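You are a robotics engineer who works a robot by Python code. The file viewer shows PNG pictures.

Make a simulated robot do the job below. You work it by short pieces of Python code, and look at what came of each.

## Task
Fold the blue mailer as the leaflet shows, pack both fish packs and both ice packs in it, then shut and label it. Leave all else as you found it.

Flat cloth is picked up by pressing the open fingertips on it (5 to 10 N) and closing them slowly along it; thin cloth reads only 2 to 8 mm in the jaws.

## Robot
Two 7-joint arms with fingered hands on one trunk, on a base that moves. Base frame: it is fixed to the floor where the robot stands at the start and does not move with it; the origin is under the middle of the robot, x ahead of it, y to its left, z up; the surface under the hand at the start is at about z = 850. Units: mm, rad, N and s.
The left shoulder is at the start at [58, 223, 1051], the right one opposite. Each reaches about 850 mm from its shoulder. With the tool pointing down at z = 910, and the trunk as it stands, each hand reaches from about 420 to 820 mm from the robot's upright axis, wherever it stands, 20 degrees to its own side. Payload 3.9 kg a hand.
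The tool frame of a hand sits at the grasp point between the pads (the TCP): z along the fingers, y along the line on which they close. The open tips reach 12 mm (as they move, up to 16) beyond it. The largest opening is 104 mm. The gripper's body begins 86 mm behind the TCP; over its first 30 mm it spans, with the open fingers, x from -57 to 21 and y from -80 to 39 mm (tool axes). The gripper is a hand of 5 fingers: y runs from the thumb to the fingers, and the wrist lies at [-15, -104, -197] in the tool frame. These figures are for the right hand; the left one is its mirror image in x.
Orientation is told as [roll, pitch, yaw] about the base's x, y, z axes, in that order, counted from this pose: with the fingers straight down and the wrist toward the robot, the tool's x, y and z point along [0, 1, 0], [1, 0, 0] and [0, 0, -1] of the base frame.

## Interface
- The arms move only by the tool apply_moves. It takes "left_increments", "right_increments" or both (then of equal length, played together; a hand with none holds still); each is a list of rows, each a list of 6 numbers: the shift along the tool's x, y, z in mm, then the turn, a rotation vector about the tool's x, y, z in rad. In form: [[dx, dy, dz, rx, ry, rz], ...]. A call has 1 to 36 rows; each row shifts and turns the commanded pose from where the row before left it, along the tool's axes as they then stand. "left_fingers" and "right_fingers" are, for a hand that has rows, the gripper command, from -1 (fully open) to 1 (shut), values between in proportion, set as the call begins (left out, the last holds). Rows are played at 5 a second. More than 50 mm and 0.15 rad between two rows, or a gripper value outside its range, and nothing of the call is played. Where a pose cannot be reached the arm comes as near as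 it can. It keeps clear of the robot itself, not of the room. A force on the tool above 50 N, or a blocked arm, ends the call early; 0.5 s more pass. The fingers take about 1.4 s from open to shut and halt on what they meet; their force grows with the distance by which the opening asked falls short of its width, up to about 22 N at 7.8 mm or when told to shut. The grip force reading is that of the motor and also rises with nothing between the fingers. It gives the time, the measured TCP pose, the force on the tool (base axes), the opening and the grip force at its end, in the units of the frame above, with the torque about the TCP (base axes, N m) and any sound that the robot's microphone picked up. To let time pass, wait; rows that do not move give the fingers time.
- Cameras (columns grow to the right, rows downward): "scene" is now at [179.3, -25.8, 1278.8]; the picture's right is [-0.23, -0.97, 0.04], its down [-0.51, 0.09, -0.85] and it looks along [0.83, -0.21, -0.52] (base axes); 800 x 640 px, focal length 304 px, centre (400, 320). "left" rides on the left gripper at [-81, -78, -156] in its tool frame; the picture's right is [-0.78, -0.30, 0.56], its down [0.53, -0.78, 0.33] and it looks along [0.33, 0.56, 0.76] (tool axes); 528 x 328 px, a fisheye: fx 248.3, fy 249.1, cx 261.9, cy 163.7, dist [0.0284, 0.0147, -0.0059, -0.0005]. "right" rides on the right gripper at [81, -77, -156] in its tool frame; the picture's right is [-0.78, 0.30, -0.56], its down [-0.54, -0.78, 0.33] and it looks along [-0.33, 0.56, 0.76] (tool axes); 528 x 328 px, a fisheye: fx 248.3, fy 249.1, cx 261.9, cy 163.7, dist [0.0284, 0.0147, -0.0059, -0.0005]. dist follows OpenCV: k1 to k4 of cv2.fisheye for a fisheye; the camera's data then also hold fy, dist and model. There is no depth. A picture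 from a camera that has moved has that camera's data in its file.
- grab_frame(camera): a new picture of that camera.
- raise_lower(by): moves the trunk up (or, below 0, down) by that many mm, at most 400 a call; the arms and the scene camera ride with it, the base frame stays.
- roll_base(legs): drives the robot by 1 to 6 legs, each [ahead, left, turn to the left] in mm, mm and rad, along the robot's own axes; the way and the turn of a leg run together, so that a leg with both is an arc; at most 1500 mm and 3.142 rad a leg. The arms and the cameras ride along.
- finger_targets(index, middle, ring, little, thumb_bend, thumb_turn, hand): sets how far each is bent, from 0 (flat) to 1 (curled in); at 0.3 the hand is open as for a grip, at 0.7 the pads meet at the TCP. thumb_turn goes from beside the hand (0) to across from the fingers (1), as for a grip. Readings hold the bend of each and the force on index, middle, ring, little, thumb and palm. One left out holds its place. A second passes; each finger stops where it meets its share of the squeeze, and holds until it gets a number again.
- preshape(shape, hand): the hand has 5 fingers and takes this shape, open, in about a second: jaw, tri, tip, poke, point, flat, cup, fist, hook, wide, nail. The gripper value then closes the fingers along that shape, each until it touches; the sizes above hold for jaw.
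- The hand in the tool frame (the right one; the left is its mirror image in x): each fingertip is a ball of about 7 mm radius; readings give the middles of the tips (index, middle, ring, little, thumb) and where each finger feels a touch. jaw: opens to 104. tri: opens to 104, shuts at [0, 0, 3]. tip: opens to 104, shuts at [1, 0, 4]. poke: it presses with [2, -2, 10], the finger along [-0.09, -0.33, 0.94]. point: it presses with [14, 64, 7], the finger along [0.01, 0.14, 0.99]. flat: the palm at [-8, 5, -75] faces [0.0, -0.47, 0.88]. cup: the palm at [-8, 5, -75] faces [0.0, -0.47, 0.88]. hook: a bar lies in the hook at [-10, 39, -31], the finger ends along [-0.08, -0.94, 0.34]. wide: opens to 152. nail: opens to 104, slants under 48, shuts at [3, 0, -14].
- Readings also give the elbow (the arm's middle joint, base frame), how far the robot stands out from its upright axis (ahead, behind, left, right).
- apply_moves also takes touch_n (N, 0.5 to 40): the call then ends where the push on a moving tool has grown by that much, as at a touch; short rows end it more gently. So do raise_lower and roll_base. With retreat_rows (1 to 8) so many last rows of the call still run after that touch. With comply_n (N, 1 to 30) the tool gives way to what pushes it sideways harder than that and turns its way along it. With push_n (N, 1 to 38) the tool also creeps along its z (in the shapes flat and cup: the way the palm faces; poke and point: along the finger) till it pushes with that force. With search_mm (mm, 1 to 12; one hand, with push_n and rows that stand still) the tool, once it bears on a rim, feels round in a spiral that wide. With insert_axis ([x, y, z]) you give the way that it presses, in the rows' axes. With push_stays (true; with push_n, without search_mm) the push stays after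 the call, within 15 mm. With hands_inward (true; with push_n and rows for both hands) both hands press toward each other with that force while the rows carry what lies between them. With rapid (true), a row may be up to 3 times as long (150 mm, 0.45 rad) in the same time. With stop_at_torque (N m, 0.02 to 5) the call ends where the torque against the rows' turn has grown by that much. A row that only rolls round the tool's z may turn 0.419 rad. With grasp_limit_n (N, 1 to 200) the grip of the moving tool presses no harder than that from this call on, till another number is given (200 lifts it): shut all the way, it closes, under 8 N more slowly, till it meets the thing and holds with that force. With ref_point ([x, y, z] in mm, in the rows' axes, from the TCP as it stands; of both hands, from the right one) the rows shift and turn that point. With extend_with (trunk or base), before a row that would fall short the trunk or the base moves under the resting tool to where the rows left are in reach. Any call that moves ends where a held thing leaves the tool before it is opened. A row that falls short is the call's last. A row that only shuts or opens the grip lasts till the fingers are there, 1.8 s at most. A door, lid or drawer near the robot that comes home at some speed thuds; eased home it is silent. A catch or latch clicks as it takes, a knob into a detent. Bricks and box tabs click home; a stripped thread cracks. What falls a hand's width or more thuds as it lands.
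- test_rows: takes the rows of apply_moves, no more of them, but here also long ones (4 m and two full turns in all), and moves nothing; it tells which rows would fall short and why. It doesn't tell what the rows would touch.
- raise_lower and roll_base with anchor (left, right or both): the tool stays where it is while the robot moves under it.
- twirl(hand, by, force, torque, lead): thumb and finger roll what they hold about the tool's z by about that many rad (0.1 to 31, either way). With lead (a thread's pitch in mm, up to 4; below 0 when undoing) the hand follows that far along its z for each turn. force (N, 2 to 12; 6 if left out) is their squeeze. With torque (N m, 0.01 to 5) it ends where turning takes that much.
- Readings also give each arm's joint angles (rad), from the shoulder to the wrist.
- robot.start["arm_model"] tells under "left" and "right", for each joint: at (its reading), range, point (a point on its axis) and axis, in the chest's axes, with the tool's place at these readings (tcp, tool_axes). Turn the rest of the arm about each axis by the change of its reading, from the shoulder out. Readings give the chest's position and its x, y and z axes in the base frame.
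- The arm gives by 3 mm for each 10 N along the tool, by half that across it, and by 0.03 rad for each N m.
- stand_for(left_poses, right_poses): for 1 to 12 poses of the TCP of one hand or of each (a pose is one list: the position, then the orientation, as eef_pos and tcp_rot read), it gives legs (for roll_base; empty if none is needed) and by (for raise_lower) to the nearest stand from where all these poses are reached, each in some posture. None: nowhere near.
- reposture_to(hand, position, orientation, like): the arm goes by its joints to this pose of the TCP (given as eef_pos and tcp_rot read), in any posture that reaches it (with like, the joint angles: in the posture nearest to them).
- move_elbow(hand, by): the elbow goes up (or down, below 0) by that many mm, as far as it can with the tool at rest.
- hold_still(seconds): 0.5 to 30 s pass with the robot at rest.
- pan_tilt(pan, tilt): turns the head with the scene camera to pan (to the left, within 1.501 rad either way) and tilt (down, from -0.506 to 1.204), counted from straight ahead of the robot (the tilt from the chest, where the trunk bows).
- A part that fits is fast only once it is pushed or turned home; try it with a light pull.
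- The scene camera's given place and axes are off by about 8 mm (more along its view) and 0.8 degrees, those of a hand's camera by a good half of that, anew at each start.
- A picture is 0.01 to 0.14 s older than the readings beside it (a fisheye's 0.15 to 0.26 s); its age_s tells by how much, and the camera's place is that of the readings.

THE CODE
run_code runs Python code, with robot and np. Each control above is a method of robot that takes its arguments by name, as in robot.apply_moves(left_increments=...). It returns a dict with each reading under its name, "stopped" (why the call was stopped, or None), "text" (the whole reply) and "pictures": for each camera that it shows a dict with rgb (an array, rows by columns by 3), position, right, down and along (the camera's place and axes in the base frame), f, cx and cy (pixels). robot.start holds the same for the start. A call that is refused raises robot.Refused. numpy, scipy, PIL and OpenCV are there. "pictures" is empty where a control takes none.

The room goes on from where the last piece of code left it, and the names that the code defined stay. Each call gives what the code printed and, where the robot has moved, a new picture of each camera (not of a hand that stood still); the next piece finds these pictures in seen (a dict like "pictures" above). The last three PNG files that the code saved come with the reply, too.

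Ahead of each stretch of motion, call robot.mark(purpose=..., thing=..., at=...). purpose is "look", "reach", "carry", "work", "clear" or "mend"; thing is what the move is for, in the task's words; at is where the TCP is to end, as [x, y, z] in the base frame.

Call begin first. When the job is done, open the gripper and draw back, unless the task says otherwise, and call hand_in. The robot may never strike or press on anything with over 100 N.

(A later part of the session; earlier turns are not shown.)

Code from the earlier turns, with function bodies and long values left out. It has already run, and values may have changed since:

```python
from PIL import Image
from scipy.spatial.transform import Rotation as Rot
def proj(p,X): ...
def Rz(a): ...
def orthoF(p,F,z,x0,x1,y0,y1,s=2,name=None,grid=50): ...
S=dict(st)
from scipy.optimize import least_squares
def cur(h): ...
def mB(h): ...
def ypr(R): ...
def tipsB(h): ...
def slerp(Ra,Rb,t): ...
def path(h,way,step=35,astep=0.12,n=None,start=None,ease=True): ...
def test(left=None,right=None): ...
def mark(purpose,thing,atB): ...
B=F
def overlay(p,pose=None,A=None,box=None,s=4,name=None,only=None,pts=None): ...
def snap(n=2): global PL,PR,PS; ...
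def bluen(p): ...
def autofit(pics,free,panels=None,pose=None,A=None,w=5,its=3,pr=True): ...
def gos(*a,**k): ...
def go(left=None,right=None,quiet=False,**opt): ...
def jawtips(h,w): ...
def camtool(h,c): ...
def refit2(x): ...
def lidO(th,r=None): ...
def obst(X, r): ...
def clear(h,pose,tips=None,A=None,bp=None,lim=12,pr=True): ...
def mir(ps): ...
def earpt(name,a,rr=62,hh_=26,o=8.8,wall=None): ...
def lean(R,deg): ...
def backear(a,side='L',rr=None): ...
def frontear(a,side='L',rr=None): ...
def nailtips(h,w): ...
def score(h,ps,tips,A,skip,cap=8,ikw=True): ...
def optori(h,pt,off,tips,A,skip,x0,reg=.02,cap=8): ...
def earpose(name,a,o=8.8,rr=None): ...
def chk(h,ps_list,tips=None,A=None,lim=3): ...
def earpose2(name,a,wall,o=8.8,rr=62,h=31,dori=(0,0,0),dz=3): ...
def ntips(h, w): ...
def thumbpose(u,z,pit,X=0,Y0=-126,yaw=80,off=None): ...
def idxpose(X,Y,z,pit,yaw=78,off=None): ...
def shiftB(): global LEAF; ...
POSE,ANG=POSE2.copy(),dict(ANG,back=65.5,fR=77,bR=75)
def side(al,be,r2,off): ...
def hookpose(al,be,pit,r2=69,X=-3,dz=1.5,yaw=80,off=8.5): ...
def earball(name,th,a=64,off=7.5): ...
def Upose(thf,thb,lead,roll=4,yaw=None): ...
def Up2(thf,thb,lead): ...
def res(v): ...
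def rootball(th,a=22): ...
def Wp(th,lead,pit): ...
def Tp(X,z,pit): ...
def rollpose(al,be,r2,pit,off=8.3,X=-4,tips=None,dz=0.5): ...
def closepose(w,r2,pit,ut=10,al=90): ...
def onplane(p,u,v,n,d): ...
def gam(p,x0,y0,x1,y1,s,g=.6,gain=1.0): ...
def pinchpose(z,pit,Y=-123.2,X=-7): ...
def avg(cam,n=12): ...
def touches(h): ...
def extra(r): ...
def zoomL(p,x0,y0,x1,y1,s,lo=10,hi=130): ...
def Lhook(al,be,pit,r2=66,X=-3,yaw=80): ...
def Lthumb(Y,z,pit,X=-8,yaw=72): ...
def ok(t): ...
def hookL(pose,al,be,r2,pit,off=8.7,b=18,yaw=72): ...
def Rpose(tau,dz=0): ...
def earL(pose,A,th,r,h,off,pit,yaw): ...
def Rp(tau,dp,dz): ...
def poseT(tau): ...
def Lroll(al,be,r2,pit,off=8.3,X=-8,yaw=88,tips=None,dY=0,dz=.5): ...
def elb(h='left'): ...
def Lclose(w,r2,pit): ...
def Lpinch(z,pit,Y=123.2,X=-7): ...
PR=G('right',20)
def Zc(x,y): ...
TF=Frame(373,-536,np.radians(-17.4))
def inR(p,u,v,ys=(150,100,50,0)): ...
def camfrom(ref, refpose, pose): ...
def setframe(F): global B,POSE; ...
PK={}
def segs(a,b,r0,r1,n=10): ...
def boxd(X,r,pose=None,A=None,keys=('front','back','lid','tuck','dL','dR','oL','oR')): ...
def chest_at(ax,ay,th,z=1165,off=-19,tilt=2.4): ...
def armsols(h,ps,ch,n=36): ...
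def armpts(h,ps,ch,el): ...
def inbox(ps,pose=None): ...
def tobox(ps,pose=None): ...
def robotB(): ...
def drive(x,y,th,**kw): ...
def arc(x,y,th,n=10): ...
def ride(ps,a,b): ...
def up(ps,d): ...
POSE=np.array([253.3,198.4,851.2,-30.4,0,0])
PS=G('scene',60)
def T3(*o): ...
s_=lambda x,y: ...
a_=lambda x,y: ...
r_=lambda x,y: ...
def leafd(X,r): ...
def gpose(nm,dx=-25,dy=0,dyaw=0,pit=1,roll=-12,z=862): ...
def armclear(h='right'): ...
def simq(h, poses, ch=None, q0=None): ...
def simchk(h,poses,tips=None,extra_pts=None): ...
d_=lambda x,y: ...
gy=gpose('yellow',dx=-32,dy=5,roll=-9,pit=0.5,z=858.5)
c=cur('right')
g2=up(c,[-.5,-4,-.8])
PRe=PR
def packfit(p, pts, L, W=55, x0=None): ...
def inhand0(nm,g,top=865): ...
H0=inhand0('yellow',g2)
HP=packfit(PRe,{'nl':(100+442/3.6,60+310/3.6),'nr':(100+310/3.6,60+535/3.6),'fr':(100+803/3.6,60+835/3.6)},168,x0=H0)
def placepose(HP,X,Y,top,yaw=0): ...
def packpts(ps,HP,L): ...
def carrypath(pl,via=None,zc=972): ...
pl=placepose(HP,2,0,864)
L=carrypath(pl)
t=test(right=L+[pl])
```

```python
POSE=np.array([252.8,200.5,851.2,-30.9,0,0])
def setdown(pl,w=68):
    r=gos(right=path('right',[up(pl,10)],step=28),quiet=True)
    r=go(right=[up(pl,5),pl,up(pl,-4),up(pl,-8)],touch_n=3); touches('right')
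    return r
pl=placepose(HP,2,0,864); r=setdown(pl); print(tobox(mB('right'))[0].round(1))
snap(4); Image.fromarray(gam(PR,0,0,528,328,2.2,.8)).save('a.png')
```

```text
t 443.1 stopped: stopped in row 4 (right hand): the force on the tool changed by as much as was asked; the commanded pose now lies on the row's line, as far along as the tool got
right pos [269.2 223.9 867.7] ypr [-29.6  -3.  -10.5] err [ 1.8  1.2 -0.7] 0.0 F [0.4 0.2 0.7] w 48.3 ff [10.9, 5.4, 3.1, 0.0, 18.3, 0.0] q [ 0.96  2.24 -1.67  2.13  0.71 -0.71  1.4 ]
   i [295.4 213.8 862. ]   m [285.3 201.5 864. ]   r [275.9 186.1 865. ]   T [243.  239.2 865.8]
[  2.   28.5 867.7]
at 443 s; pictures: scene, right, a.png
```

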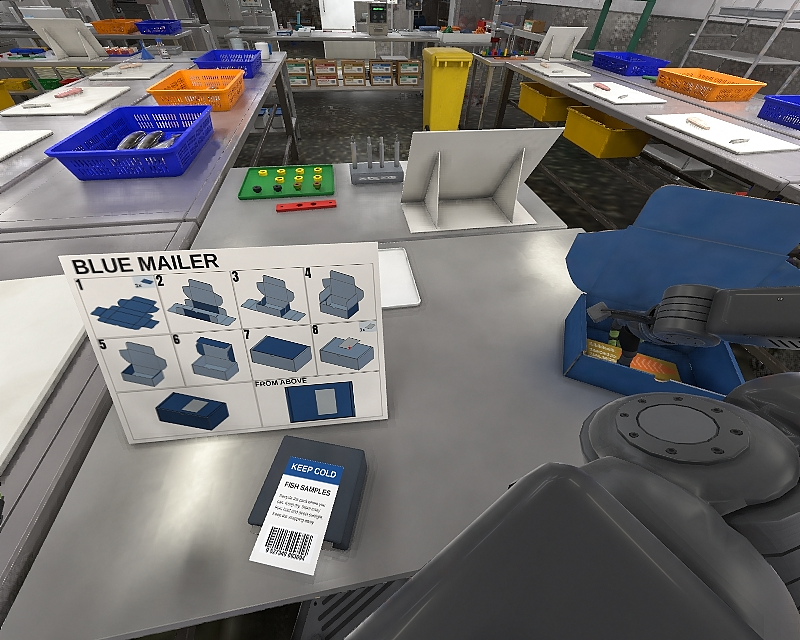

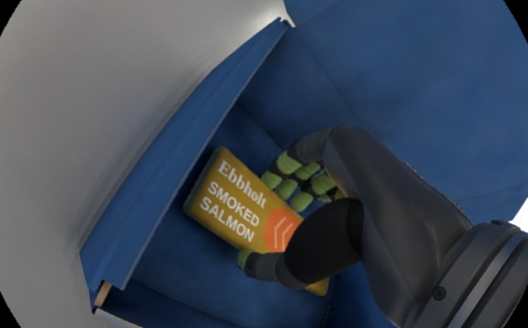

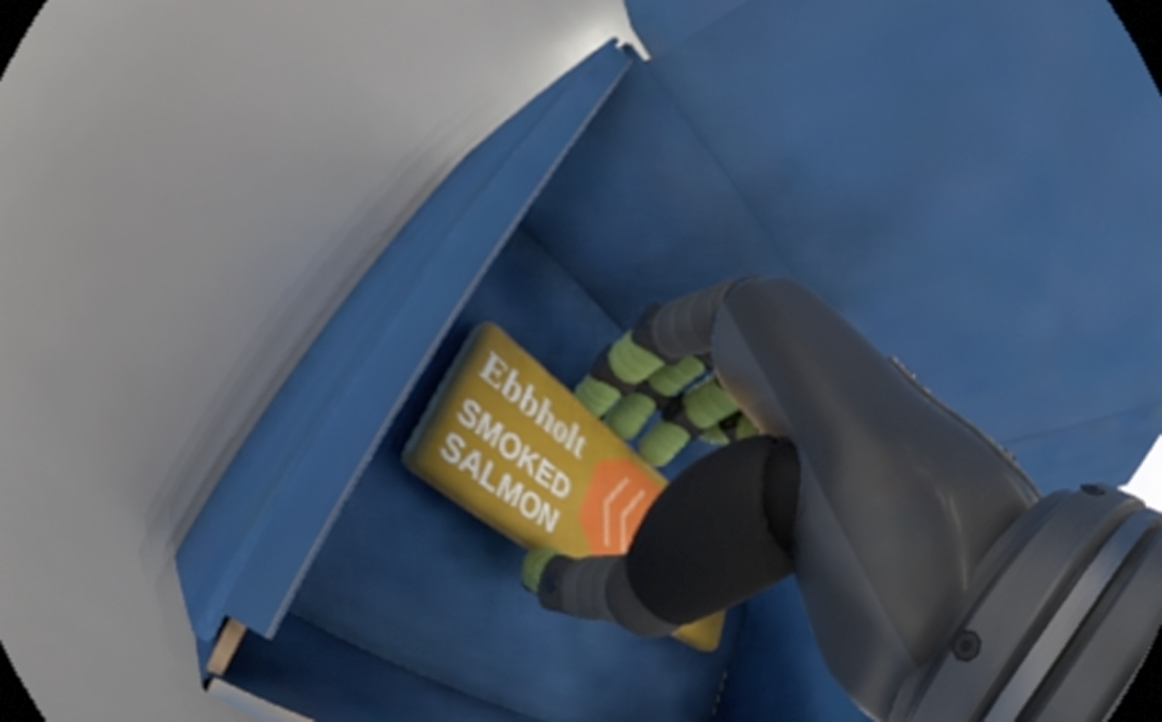

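```python
def backpath(g,via,zc=972,h=32):
    c=cur('right'); bb=tobox(c)
    w4=inbox((np.array([bb[0][0],bb[0][1],zc-24]),bb[1])); w3=inbox((np.array([bb[0][0]-6,bb[0][1]+50,zc]),Rz(np.radians(3))@bb[1])); w2=inbox((np.array([-12,262,zc]),Rz(np.radians(28))@bb[1]))
    ws=[(np.array(p,float),slerp(w2[1],g[1],f)) for p,f in via]
    return [c,up(c,2)]+path('right',[w4,w3,w2]+ws+[up(g,h)],step=45,astep=.135,start=up(c,2))
gi=gpose('ice1',dx=-22,dy=-5.5,roll=-10,pit=0.5,z=859)
L=backpath(gi,[((500,580,962),.6),((565,680,940),.92)]); print(len(L))
simchk('right',L+[gi],tips=jawtips('right',70)); t=test(right=L+[gi])
if ok(t):
    mark('reach','first ice pack',gi[0])
    r=go(right=L,right_fingers=1-70/52); armclear(); snap(10)
    tb=tipsB('right'); print(tb.round(1))
    im=orthoF(PR,TF,864.5,500,700,660,940,s=4,grid=20); Image.fromarray(im).save('a.png')
```

```text
23
  sim min: arm-leaf 111 arm-box 66 hand-leaf 72 hand-box 15 margin 17 low 975 at [22 19 18  0  4 23] of 24 end elbow [ 296.  495. 1037.]
every row is in reach
right fingertips at the last pose, as now bent (base frame): [[1164.0, 8.0, 858.0], [1179.0, 3.0, 861.0], [1192.0, -7.0, 867.0], [1209.0, 3.0, 882.0], [1146.0, -55.0, 859.0]]
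t 449.9 stopped: None
right pos [596.  725.2 894.2] ypr [ 88.2   0.3 -10. ] err [ 1.7 -0.4 -0.3] 0.2 F [-0.8 -0.  -0.2] w 71.0 ff [0.0, 0.0, 0.0, 0.1, 0.0, 0.0] q [ 1.12  0.62 -0.65  0.95  1.37 -1.31 -1.12]
elbow [ 304.  491. 1043.] arm leaf 113 box 124 | hand leaf 108 box 289
[[592.3 767.4 889.3]
 [608.6 767.  892.3]
 [624.7 766.4 898.9]
 [637.1 768.3 914.3]
 [595.  682.2 891.8]]
at 450 s; pictures: scene, right, a.png
```

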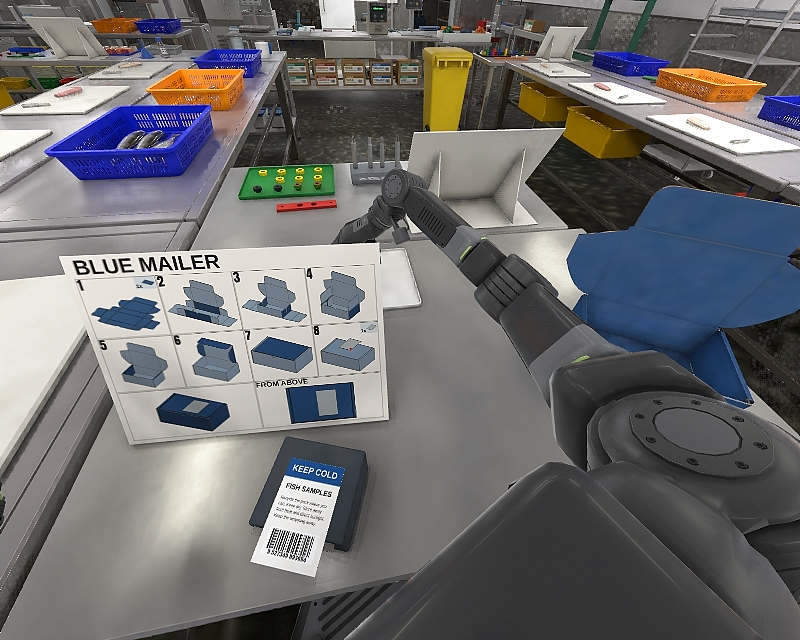

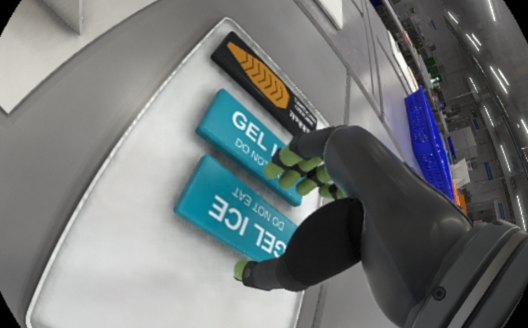

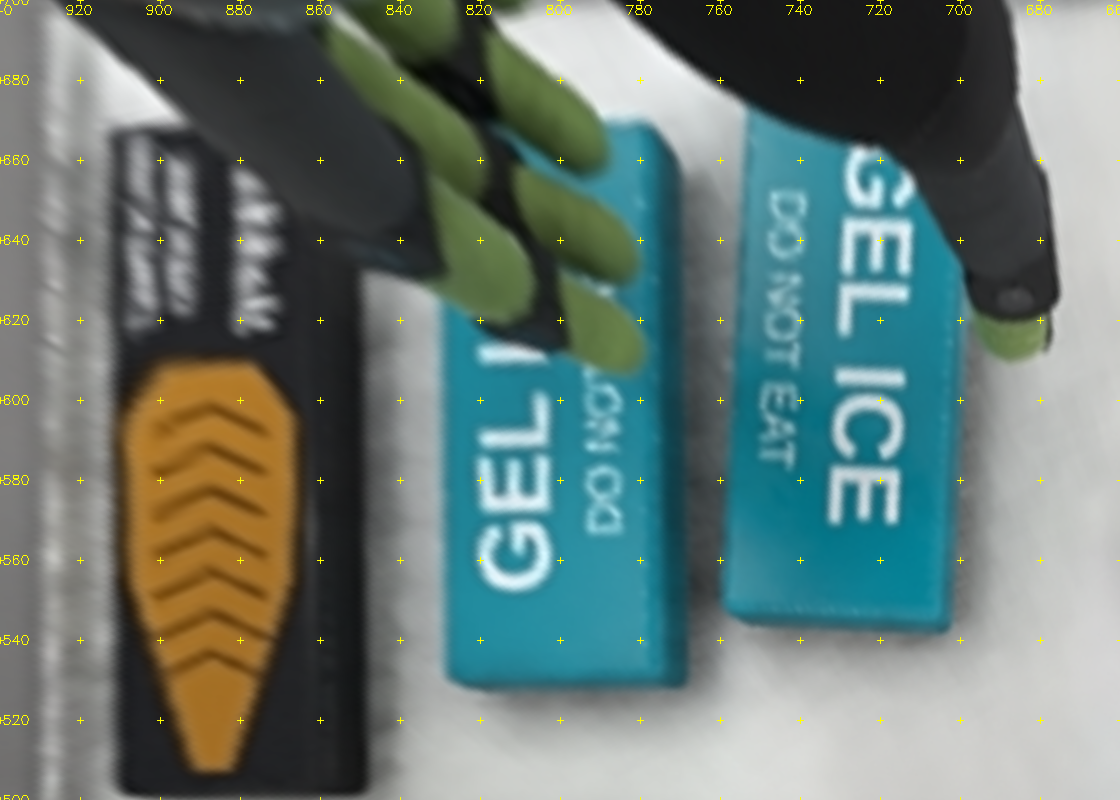

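```python
gi=up(gi,[0,-1.7,0]); PK['ice1']=np.array([613,727.7,-2.7,138])
mark('reach','first ice pack',gi[0])
r=gos(right=path('right',[up(gi,17)],n=2),quiet=True)
r=go(right=[up(gi,12),up(gi,7),up(gi,3),gi,up(gi,-2)],touch_n=3.5); touches('right'); print(tipsB('right').round(1))
tb=tipsB('right')
if tb[0][2]<864:
    c=cur('right'); g2=up(c,[0,4.5,-.5])
    mark('carry','first ice pack',inbox((np.array([0,0,880.]),np.eye(3)))[0])
    r=go(right=[g2]*5,right_fingers=1,grasp_limit_n=18); touches('right')
    if S['right_finger forces'][4]>6:
        r=go(right=[up(g2,4),up(g2,14),up(g2,30)]); touches('right')
snap(6); PRe=PR; Image.fromarray(gam(PR,100,60,400,328,3.6,.9)).save('a.png')
```

```text
t 452.3 stopped: stopped in row 5 (right hand): the force on the tool changed by as much as was asked; the commanded pose now lies on the row's line, as far along as the tool got
right pos [594.6 723.5 866.7] ypr [88.1  0.5 -9.9] err [-1.1  0.1  0. ] 0.0 F [ 0.8 -0.7  0.6] w 71.1 ff [0.8, 0.3, 0.0, 0.0, 0.0, 0.0] q [ 1.08  0.61 -0.65  0.92  1.37 -1.26 -1.16]
   i [588.  769.5 854.4]
[[591.  765.7 861.9]
 [607.3 765.3 864.8]
 [623.5 764.7 871.4]
 [635.9 766.5 886.8]
 [593.6 680.6 864.2]]
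t 453.8 stopped: None
right pos [596.8 726.8 867.1] ypr [ 88.1   0.5 -10. ] err [ 1.  -1.1  0.9] 0.1 F [-0.1  1.2  2.6] w 52.7 ff [3.3, 0.8, 1.0, 0.1, 2.9, 0.0] q [ 1.08  0.6  -0.65  0.91  1.36 -1.26 -1.16]
   i [591.4 756.6 856.7]   m [609.2 752.2 865.8]   r [624.9 751.  866.7]   T [596.3 695.6 864. ]
at 454 s; pictures: scene, right, a.png
```

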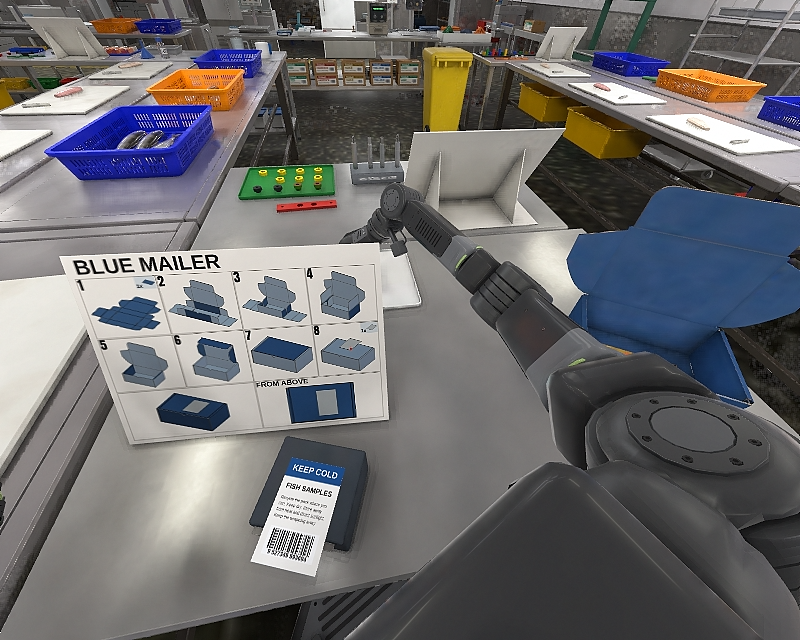

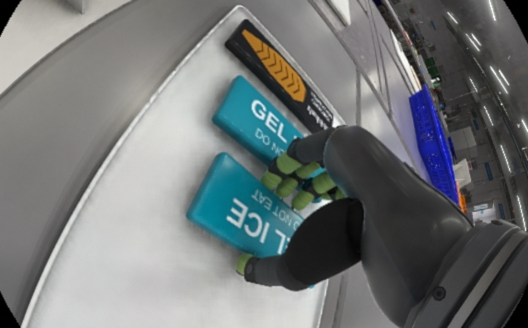

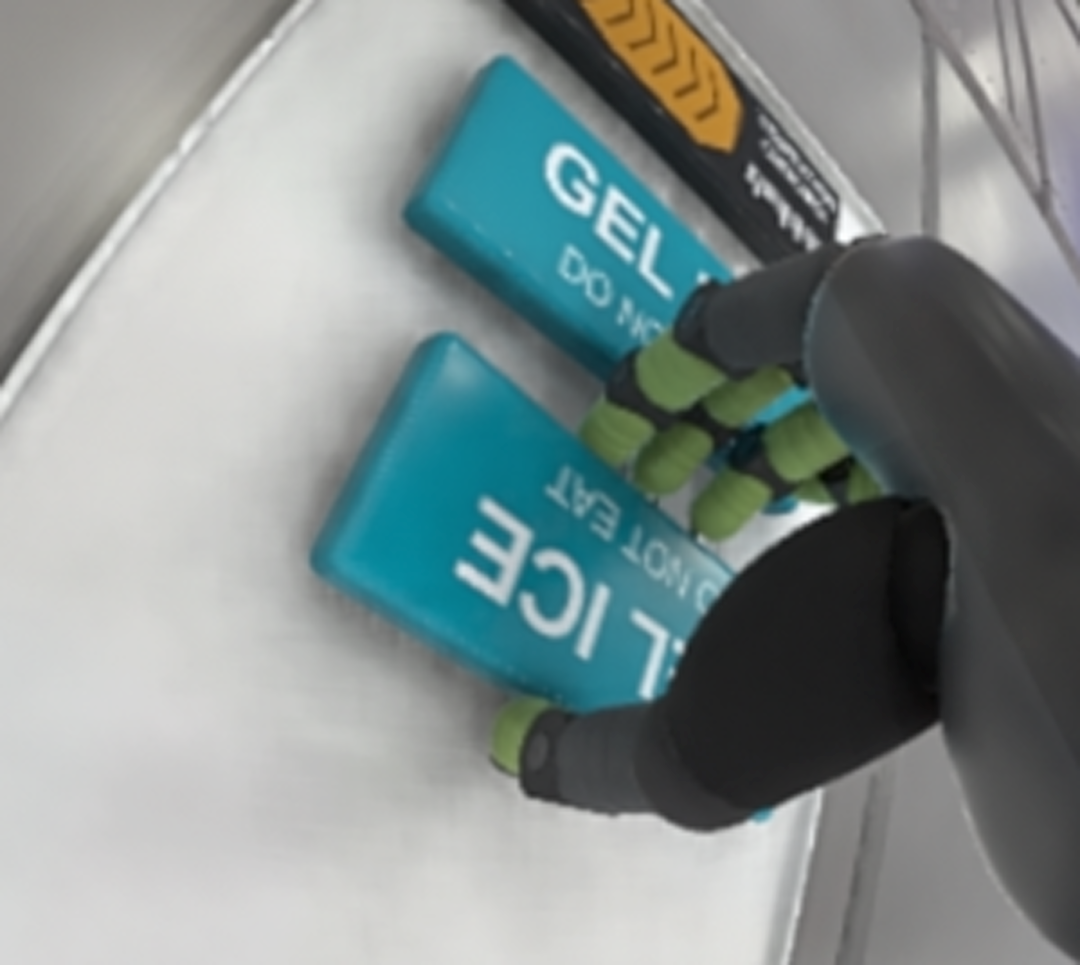

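```python
r=go(right=[up(g2,1.5)]*3+[up(g2,5),up(g2,15),up(g2,30)]); touches('right')
snap(6); PRe=PR; Image.fromarray(gam(PR,100,60,400,328,3.6,.9)).save('a.png')
```

```text
t 455.5 stopped: None
right pos [596.3 728.9 897.5] ypr [ 88.2   0.2 -10.1] err [0.6 0.9 1.3] 0.3 F [ 0.1 -0.2 -0.6] w 48.3 ff [10.1, 5.8, 1.9, 0.1, 17.0, 0.1] q [ 1.12  0.61 -0.64  0.95  1.36 -1.31 -1.11]
   i [592.5 754.9 892.5]   m [607.6 754.3 895.4]   r [627.2 753.3 895. ]   T [596.7 698.6 894.1]
at 456 s; pictures: scene, right, a.png
```

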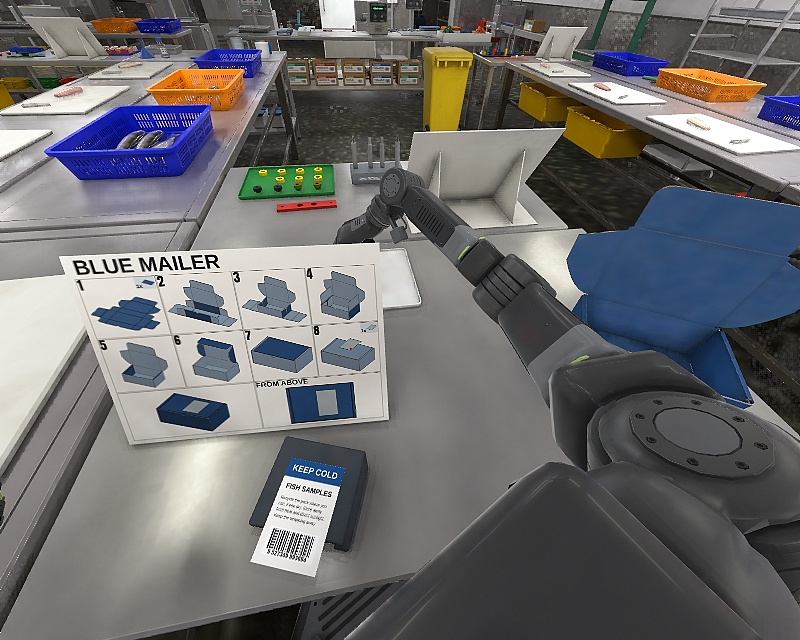

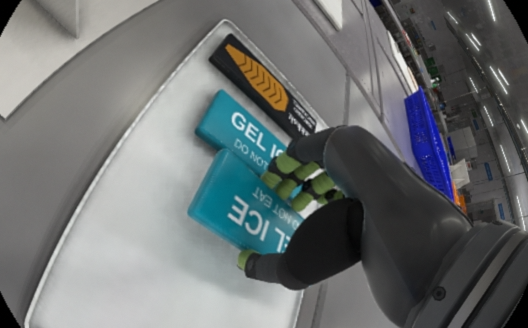

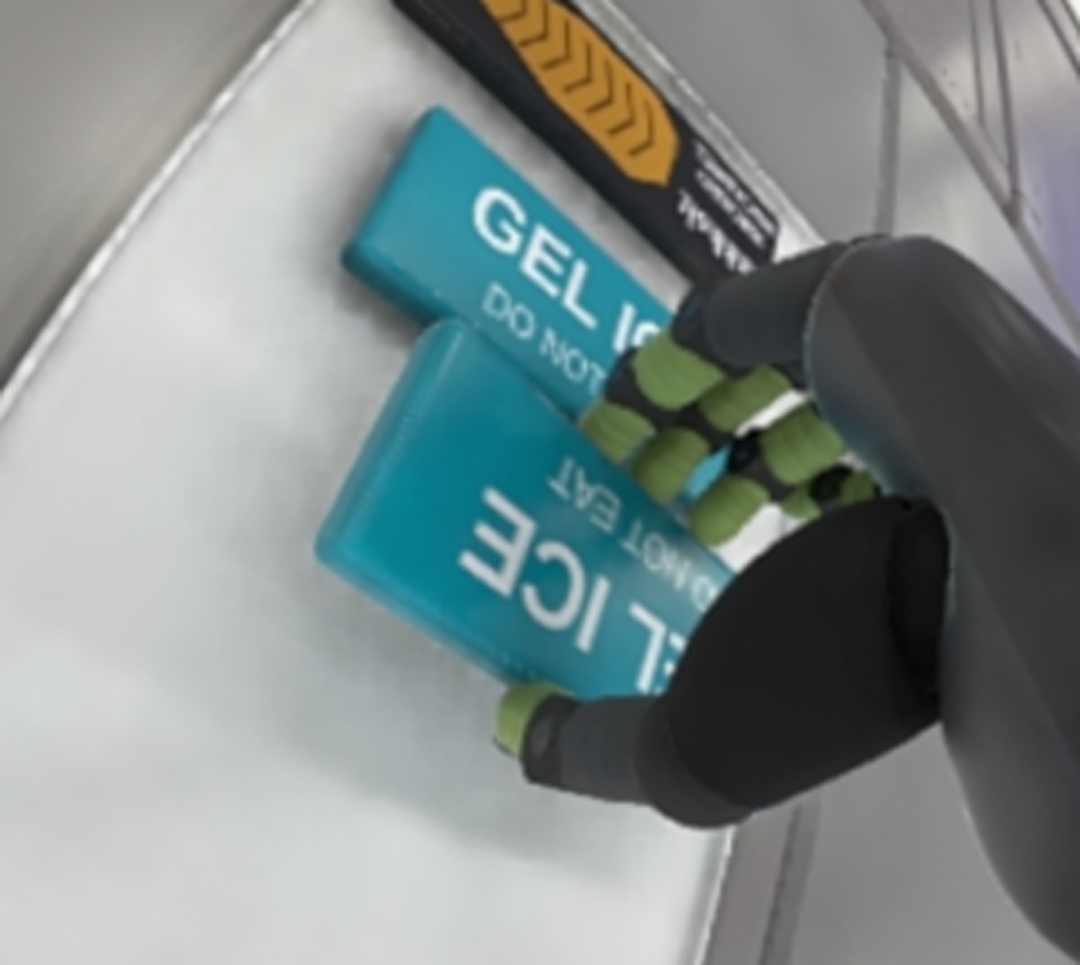

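```python
H0=inhand0('ice1',g2,top=866)
HP=packfit(PRe,{'nl':(100+450/3.6,60+320/3.6),'nr':(100+320/3.6,60+545/3.6)},138,W=56,x0=H0)
pl=placepose(HP,2,0,877); print(tobox(pl)[0].round(),ypr(tobox(pl)[1]).round())
c=cur('right'); L=carrypath(pl,via=[(np.array([570,670,935.]),Rz(np.radians(-8))@c[1])]); simchk('right',L); print('pack',min(min(boxd(packpts(p,HP,138),7).min(),leafd(packpts(p,HP,138),7).min()) for p in L).round())
t=test(right=L+[pl])
if ok(t):
    mark('carry','first ice pack',pl[0])
    r=go(right=L); armclear(); touches('right'); snap(6)
    overlay(PR,s=2.2,name='a.png',only=['base','front','back','oL','oR'],pts=[inbox((np.array([2+a,b,864.]),np.eye(3)))[0] for a in(-27,27) for b in(-83,83)])
```

```text
fit [ 1.6 -0.9  0.2] [ 2.9 -3.7 -1.4] res 0.3
[  2.  16. 879.] [ 2. -2. -6.]
  sim min: arm-leaf 119 arm-box 51 hand-leaf 80 hand-box 25 margin 9 low 974 at [ 0  3  3 15 17  2] of 19 end elbow [ -52.  288. 1348.]
pack 23.0
every row is in reach
right fingertips at the last pose, as now bent (base frame): [[712.0, -429.0, 872.0], [701.0, -442.0, 873.0], [686.0, -449.0, 879.0], [685.0, -468.0, 891.0], [663.0, -387.0, 876.0]]
t 460.5 stopped: None
right pos [263.7 214.  952.8] ypr [-28.3  -2.1  -6.1] err [ 0.8  1.3 -1.2] 0.4 F [ 0.3  0.1 -1. ] w 48.1 ff [10.0, 5.6, 1.5, 0.1, 16.8, 0.0] q [ 0.75  2.47 -1.47  2.14  1.12 -0.48  1.13]
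elbow [ -49.  289. 1348.] arm leaf 315 box 154 | hand leaf 339 box 27
   i [289.  206.  947.1]   m [282.5 192.4 949. ]   r [272.1 174.8 948.3]   T [236.8 227.5 951.1]
at 461 s; pictures: scene, right, a.png
```

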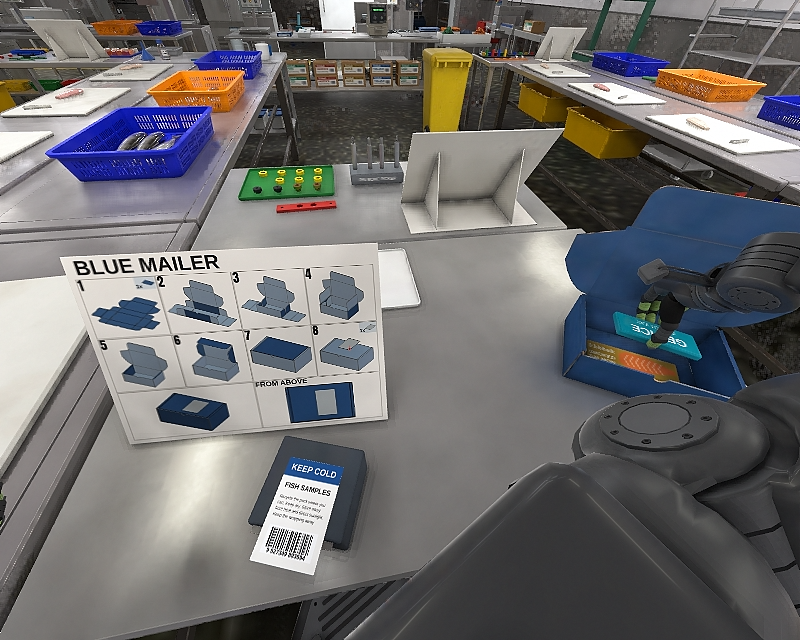

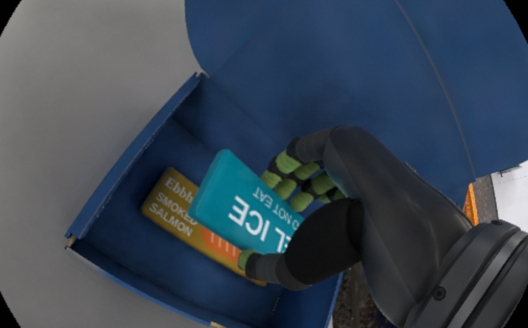

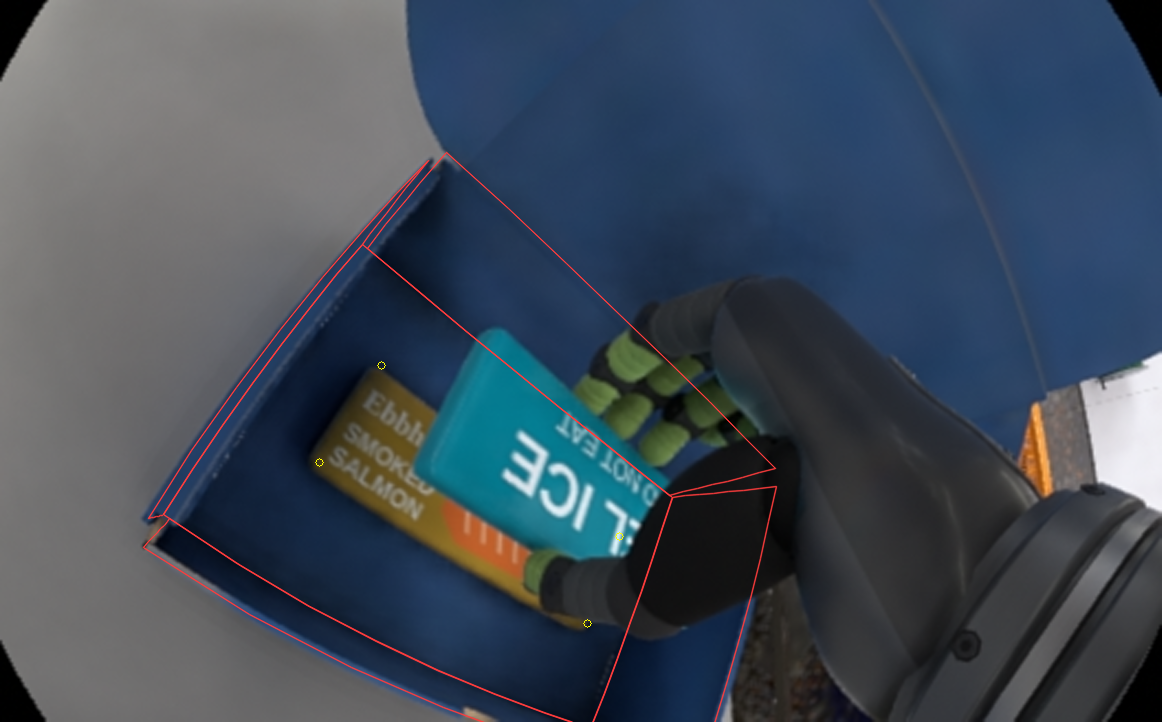

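```python
r=setdown(pl); print(tobox(mB('right'))[0].round(1))
PK['ice2']=np.array([598,802,1,138])
gi=gpose('ice2',dx=-24,dy=0,roll=-15,pit=0.5,z=859)
if r['stopped'] and 872<mB('right')[0][2]<888:
    L=backpath(gi,[((500,585,962),.6),((560,700,945),.92),((575,775,920),1)]); print(len(L))
    simchk('right',L+[gi],tips=jawtips('right',68)); t=test(right=L+[gi])
    if ok(t):
        mark('reach','second ice pack',gi[0])
        r=go(right=L,right_fingers=1-68/52); armclear(); snap(10)
        tb=tipsB('right'); print(tb.round(1))
        im=orthoF(PR,TF,865,480,700,740,960,s=4.5,grid=20); Image.fromarray(im).save('a.png'); PRf=PR
```

```text
t 463.1 stopped: stopped in row 3 (right hand): the force on the tool changed by as much as was asked; the commanded pose now lies on the row's line, as far along as the tool got
right pos [263.5 212.4 883.1] ypr [-28.7  -2.1  -6.4] err [ 1.  -0.4  0.8] 0.0 F [ 0.8 -0.1  1.7] w 47.5 ff [10.0, 5.7, 7.3, 0.0, 17.2, 0.0] q [ 0.96  2.31 -1.69  2.11  0.78 -0.56  1.33]
   i [288.7 205.  877.6]   m [279.8 191.4 879.3]   r [272.2 176.7 879.5]   T [237.7 226.9 881.6]
[  3.1  15.7 883.1]
24
  sim min: arm-leaf 62 arm-box 53 hand-leaf 57 hand-box 17 margin 12 low 961 at [23 18 21  0  3 24] of 25 end elbow [ 294.  524. 1023.]
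every row is in reach
right fingertips at the last pose, as now bent (base frame): [[1166.0, 87.0, 861.0], [1181.0, 82.0, 865.0], [1194.0, 75.0, 874.0], [1209.0, 85.0, 889.0], [1152.0, 23.0, 862.0]]
t 469.9 stopped: None
right pos [574.6 800.7 897.9] ypr [ 91.3   0.7 -14.7] err [-1.6 -0.9  3.2] 0.4 F [ 0.3  0.3 -0.3] w 68.4 ff [0.0, 0.1, 0.1, 0.1, 0.0, 0.1] q [ 1.08  0.52 -0.65  1.08  1.24 -1.25 -1.03]
elbow [ 298.  519. 1027.] arm leaf 63 box 137 | hand leaf 74 box 346
[[568.9 840.6 892.8]
 [585.5 841.8 897.7]
 [600.  842.5 905.1]
 [613.  843.8 921.9]
 [575.  758.3 895. ]]
at 470 s; pictures: scene, right, a.png
```

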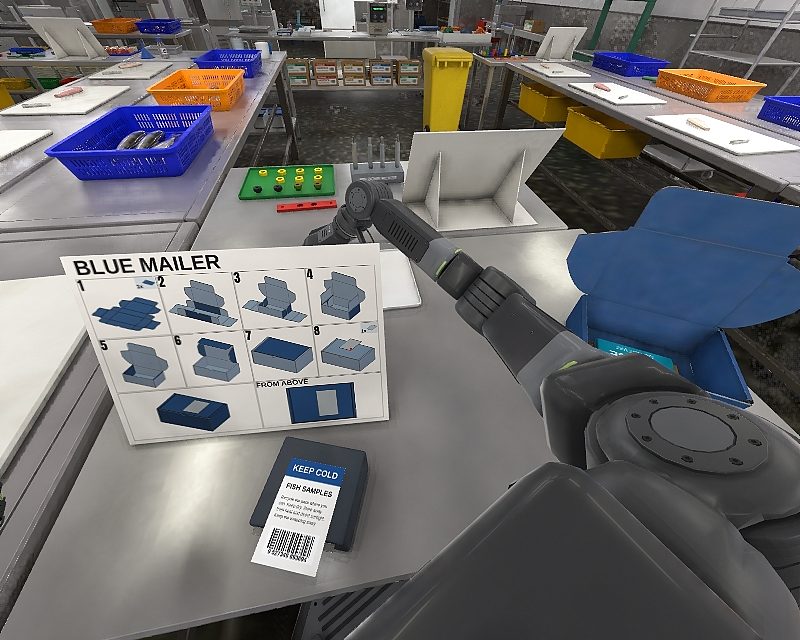

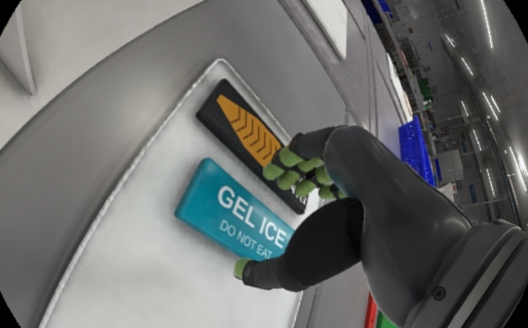

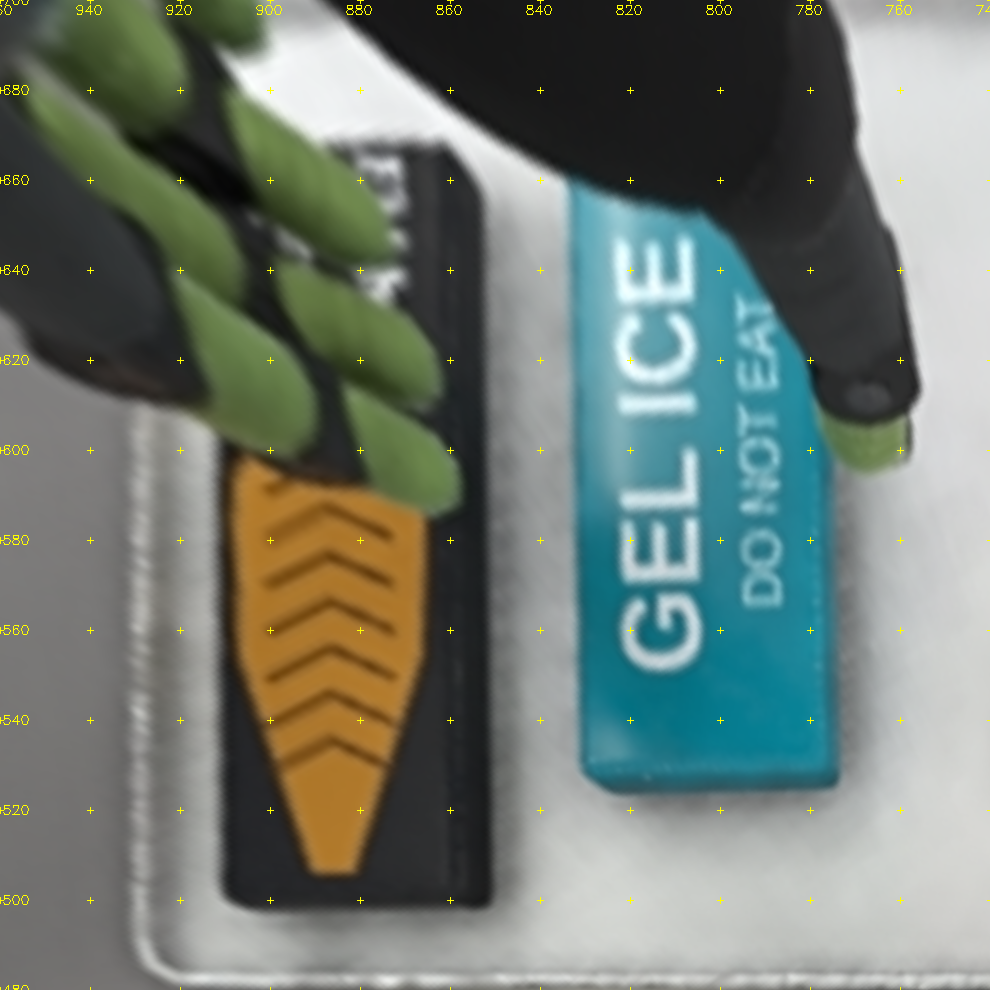

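```python
gi=up(gi,[0,2,0]); PK['ice2']=np.array([597,803.3,1,138])
def pick(gi,name,dy=0):
    mark('reach',name,gi[0])
    r=gos(right=path('right',[up(gi,15)],n=2),quiet=True)
    r=go(right=[up(gi,10),up(gi,5),gi,up(gi,-3),up(gi,-5)],touch_n=3.5); touches('right'); tb=tipsB('right'); print(tb.round(1))
    if tb[0][2]>865: return None
    c=cur('right'); g2=(np.array([c[0][0],c[0][1]+dy,min(c[0][2],mB('right')[0][2])+.3]),c[1])
    mark('carry',name,inbox((np.array([0,0,890.]),np.eye(3)))[0])
    r=go(right=[g2]*4+[up(g2,1.2)]*3,right_fingers=1,grasp_limit_n=18); touches('right')
    if S['right_finger forces'][4]<6: return g2
    r=go(right=[up(g2,5),up(g2,15),up(g2,30)]); touches('right'); return g2
g2=pick(gi,'second ice pack',dy=.5)
snap(6); PRe=PR; Image.fromarray(gam(PR,100,60,400,328,3.6,.9)).save('a.png')
```

```text
t 472.3 stopped: stopped in row 5 (right hand): the force on the tool changed by as much as was asked; the commanded pose now lies on the row's line, as far along as the tool got
right pos [575.5 804.5 866.9] ypr [ 91.4   0.8 -14.7] err [0.4 0.7 0.3] 0.0 F [-0.3 -0.3  0.4] w 68.7 ff [0.7, 0.0, 0.0, 0.0, 0.0, 0.0] q [ 1.04  0.5  -0.65  1.03  1.23 -1.2  -1.07]
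   i [567.2 848.1 853.3]
[[569.8 844.4 861.9]
 [586.3 845.7 866.8]
 [600.8 846.3 874.1]
 [613.9 847.7 891. ]
 [576.9 763.  863.8]]
t 474.6 stopped: None
right pos [575.6 803.4 868. ] ypr [ 91.3   0.6 -14.6] err [ 0.5 -0.9 -0.1] 0.2 F [-0.4 -0.3 -0.2] w 47.1 ff [9.6, 6.1, 2.3, 0.0, 18.0, 0.1] q [ 1.04  0.5  -0.65  1.03  1.23 -1.2  -1.07]
   i [570.4 830.1 863.2]   m [586.9 829.9 866.8]   r [602.1 830.1 867.3]   T [576.2 773.3 864.4]
t 475.6 stopped: None
right pos [575.4 803.7 897.9] ypr [ 91.3   0.7 -14.6] err [ 0.3 -0.5  1. ] 0.2 F [-0.3 -0.6  0.2] w 47.0 ff [9.8, 6.1, 2.4, 0.0, 18.3, 0.0] q [ 1.08  0.51 -0.64  1.07  1.23 -1.25 -1.03]
   i [570.  829.6 892.3]   m [586.8 829.7 896.5]   r [601.9 830.  896.8]   T [576.3 773.  893.5]
at 476 s; pictures: scene, right, a.png
```

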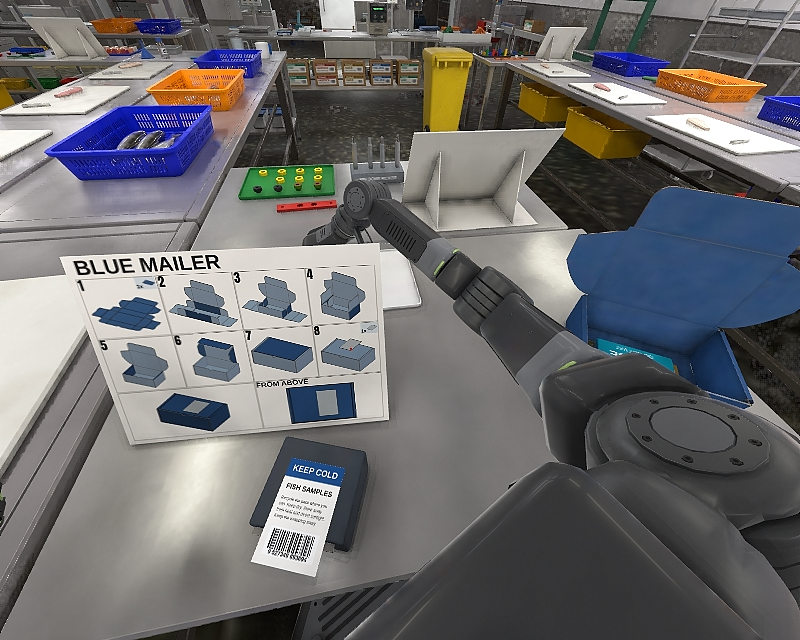

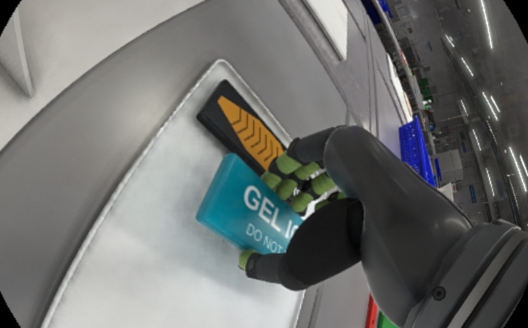

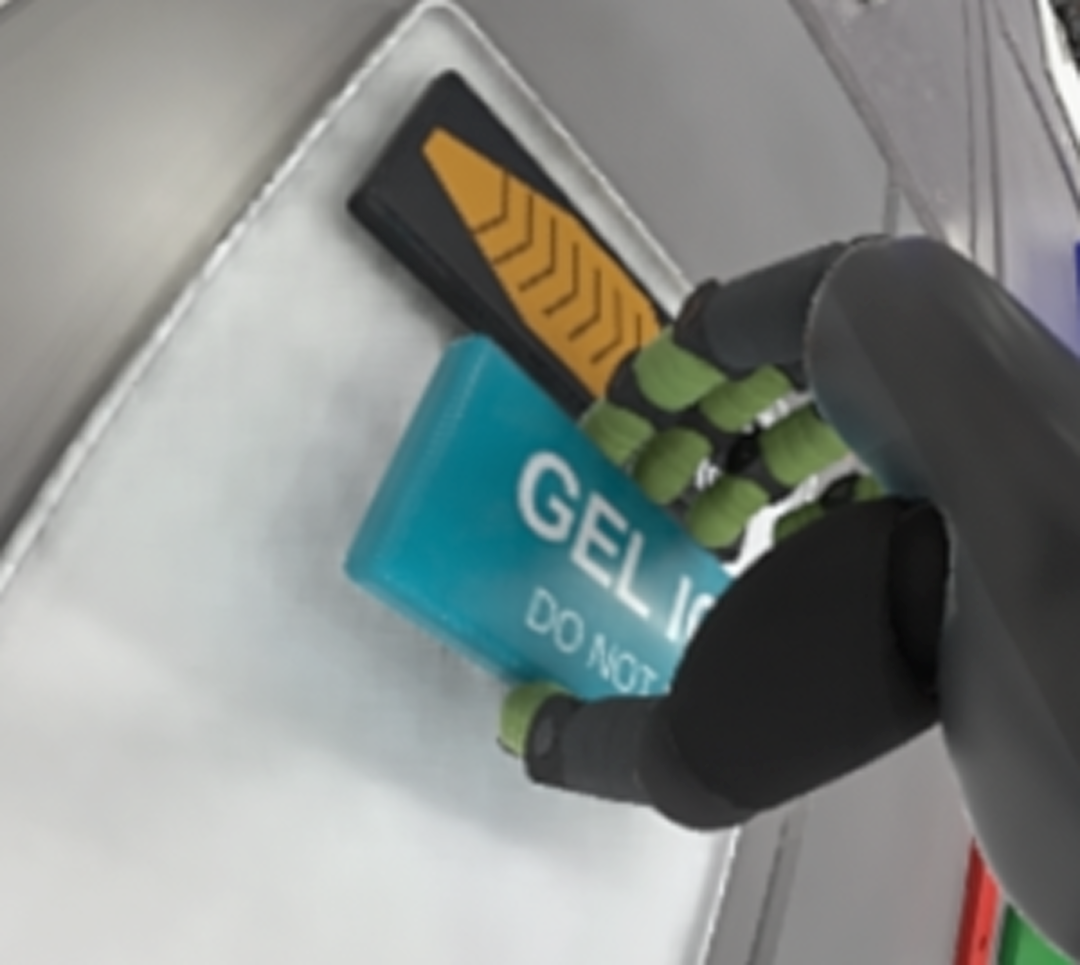

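```python
HP=inhand0('ice2',g2,top=866)
pl=placepose(HP,2.5,0,890); print(tobox(pl)[0].round(),ypr(tobox(pl)[1]).round())
c=cur('right'); L=carrypath(pl,via=[(np.array([572,765,922.]),c[1]),(np.array([560,680,945.]),Rz(np.radians(-9))@c[1])]); simchk('right',L); print('pack',min(min(boxd(packpts(p,HP,138),7).min(),leafd(packpts(p,HP,138),7).min()) for p in L).round())
t=test(right=L+[pl])
if ok(t):
    mark('carry','second ice pack',pl[0])
    r=gos(right=L); armclear(); touches('right'); snap(6)
    overlay(PR,s=2.2,name='a.png',only=['base','front','back','oL','oR'],pts=[inbox((np.array([2+a,b,877.]),np.eye(3)))[0] for a in(-27,27) for b in(-68,68)])
```

```text
[  2.  22. 891.] [  0.   1. -15.]
  sim min: arm-leaf 69 arm-box 16 hand-leaf 61 hand-box 25 margin 9 low 880 at [ 0  7  1 17 18 20] of 21 end elbow [-32. 312. 943.]
pack 24.0
every row is in reach
right fingertips at the last pose, as now bent (base frame): [[715.0, -425.0, 885.0], [703.0, -437.0, 889.0], [689.0, -443.0, 897.0], [680.0, -452.0, 913.0], [667.0, -381.0, 886.0]]
t 481.0 stopped: None
right pos [262.8 220.2 953.1] ypr [-30.5   1.1 -14.7] err [-3.3  2.1 -0.9] 0.4 F [-0.2 -0.8 -0.6] w 46.5 ff [9.8, 7.0, 0.1, 0.0, 17.1, 0.0] q [ 0.73  2.44 -1.41  2.25  0.83 -0.7   1.41]
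elbow [ -37.  286. 1346.] arm leaf 315 box 168 | hand leaf 306 box 34
   i [288.3 210.  947.6]   m [279.8 195.4 951.9]   T [237.3 234.  949.4]
at 481 s; pictures: scene, right, a.png
```

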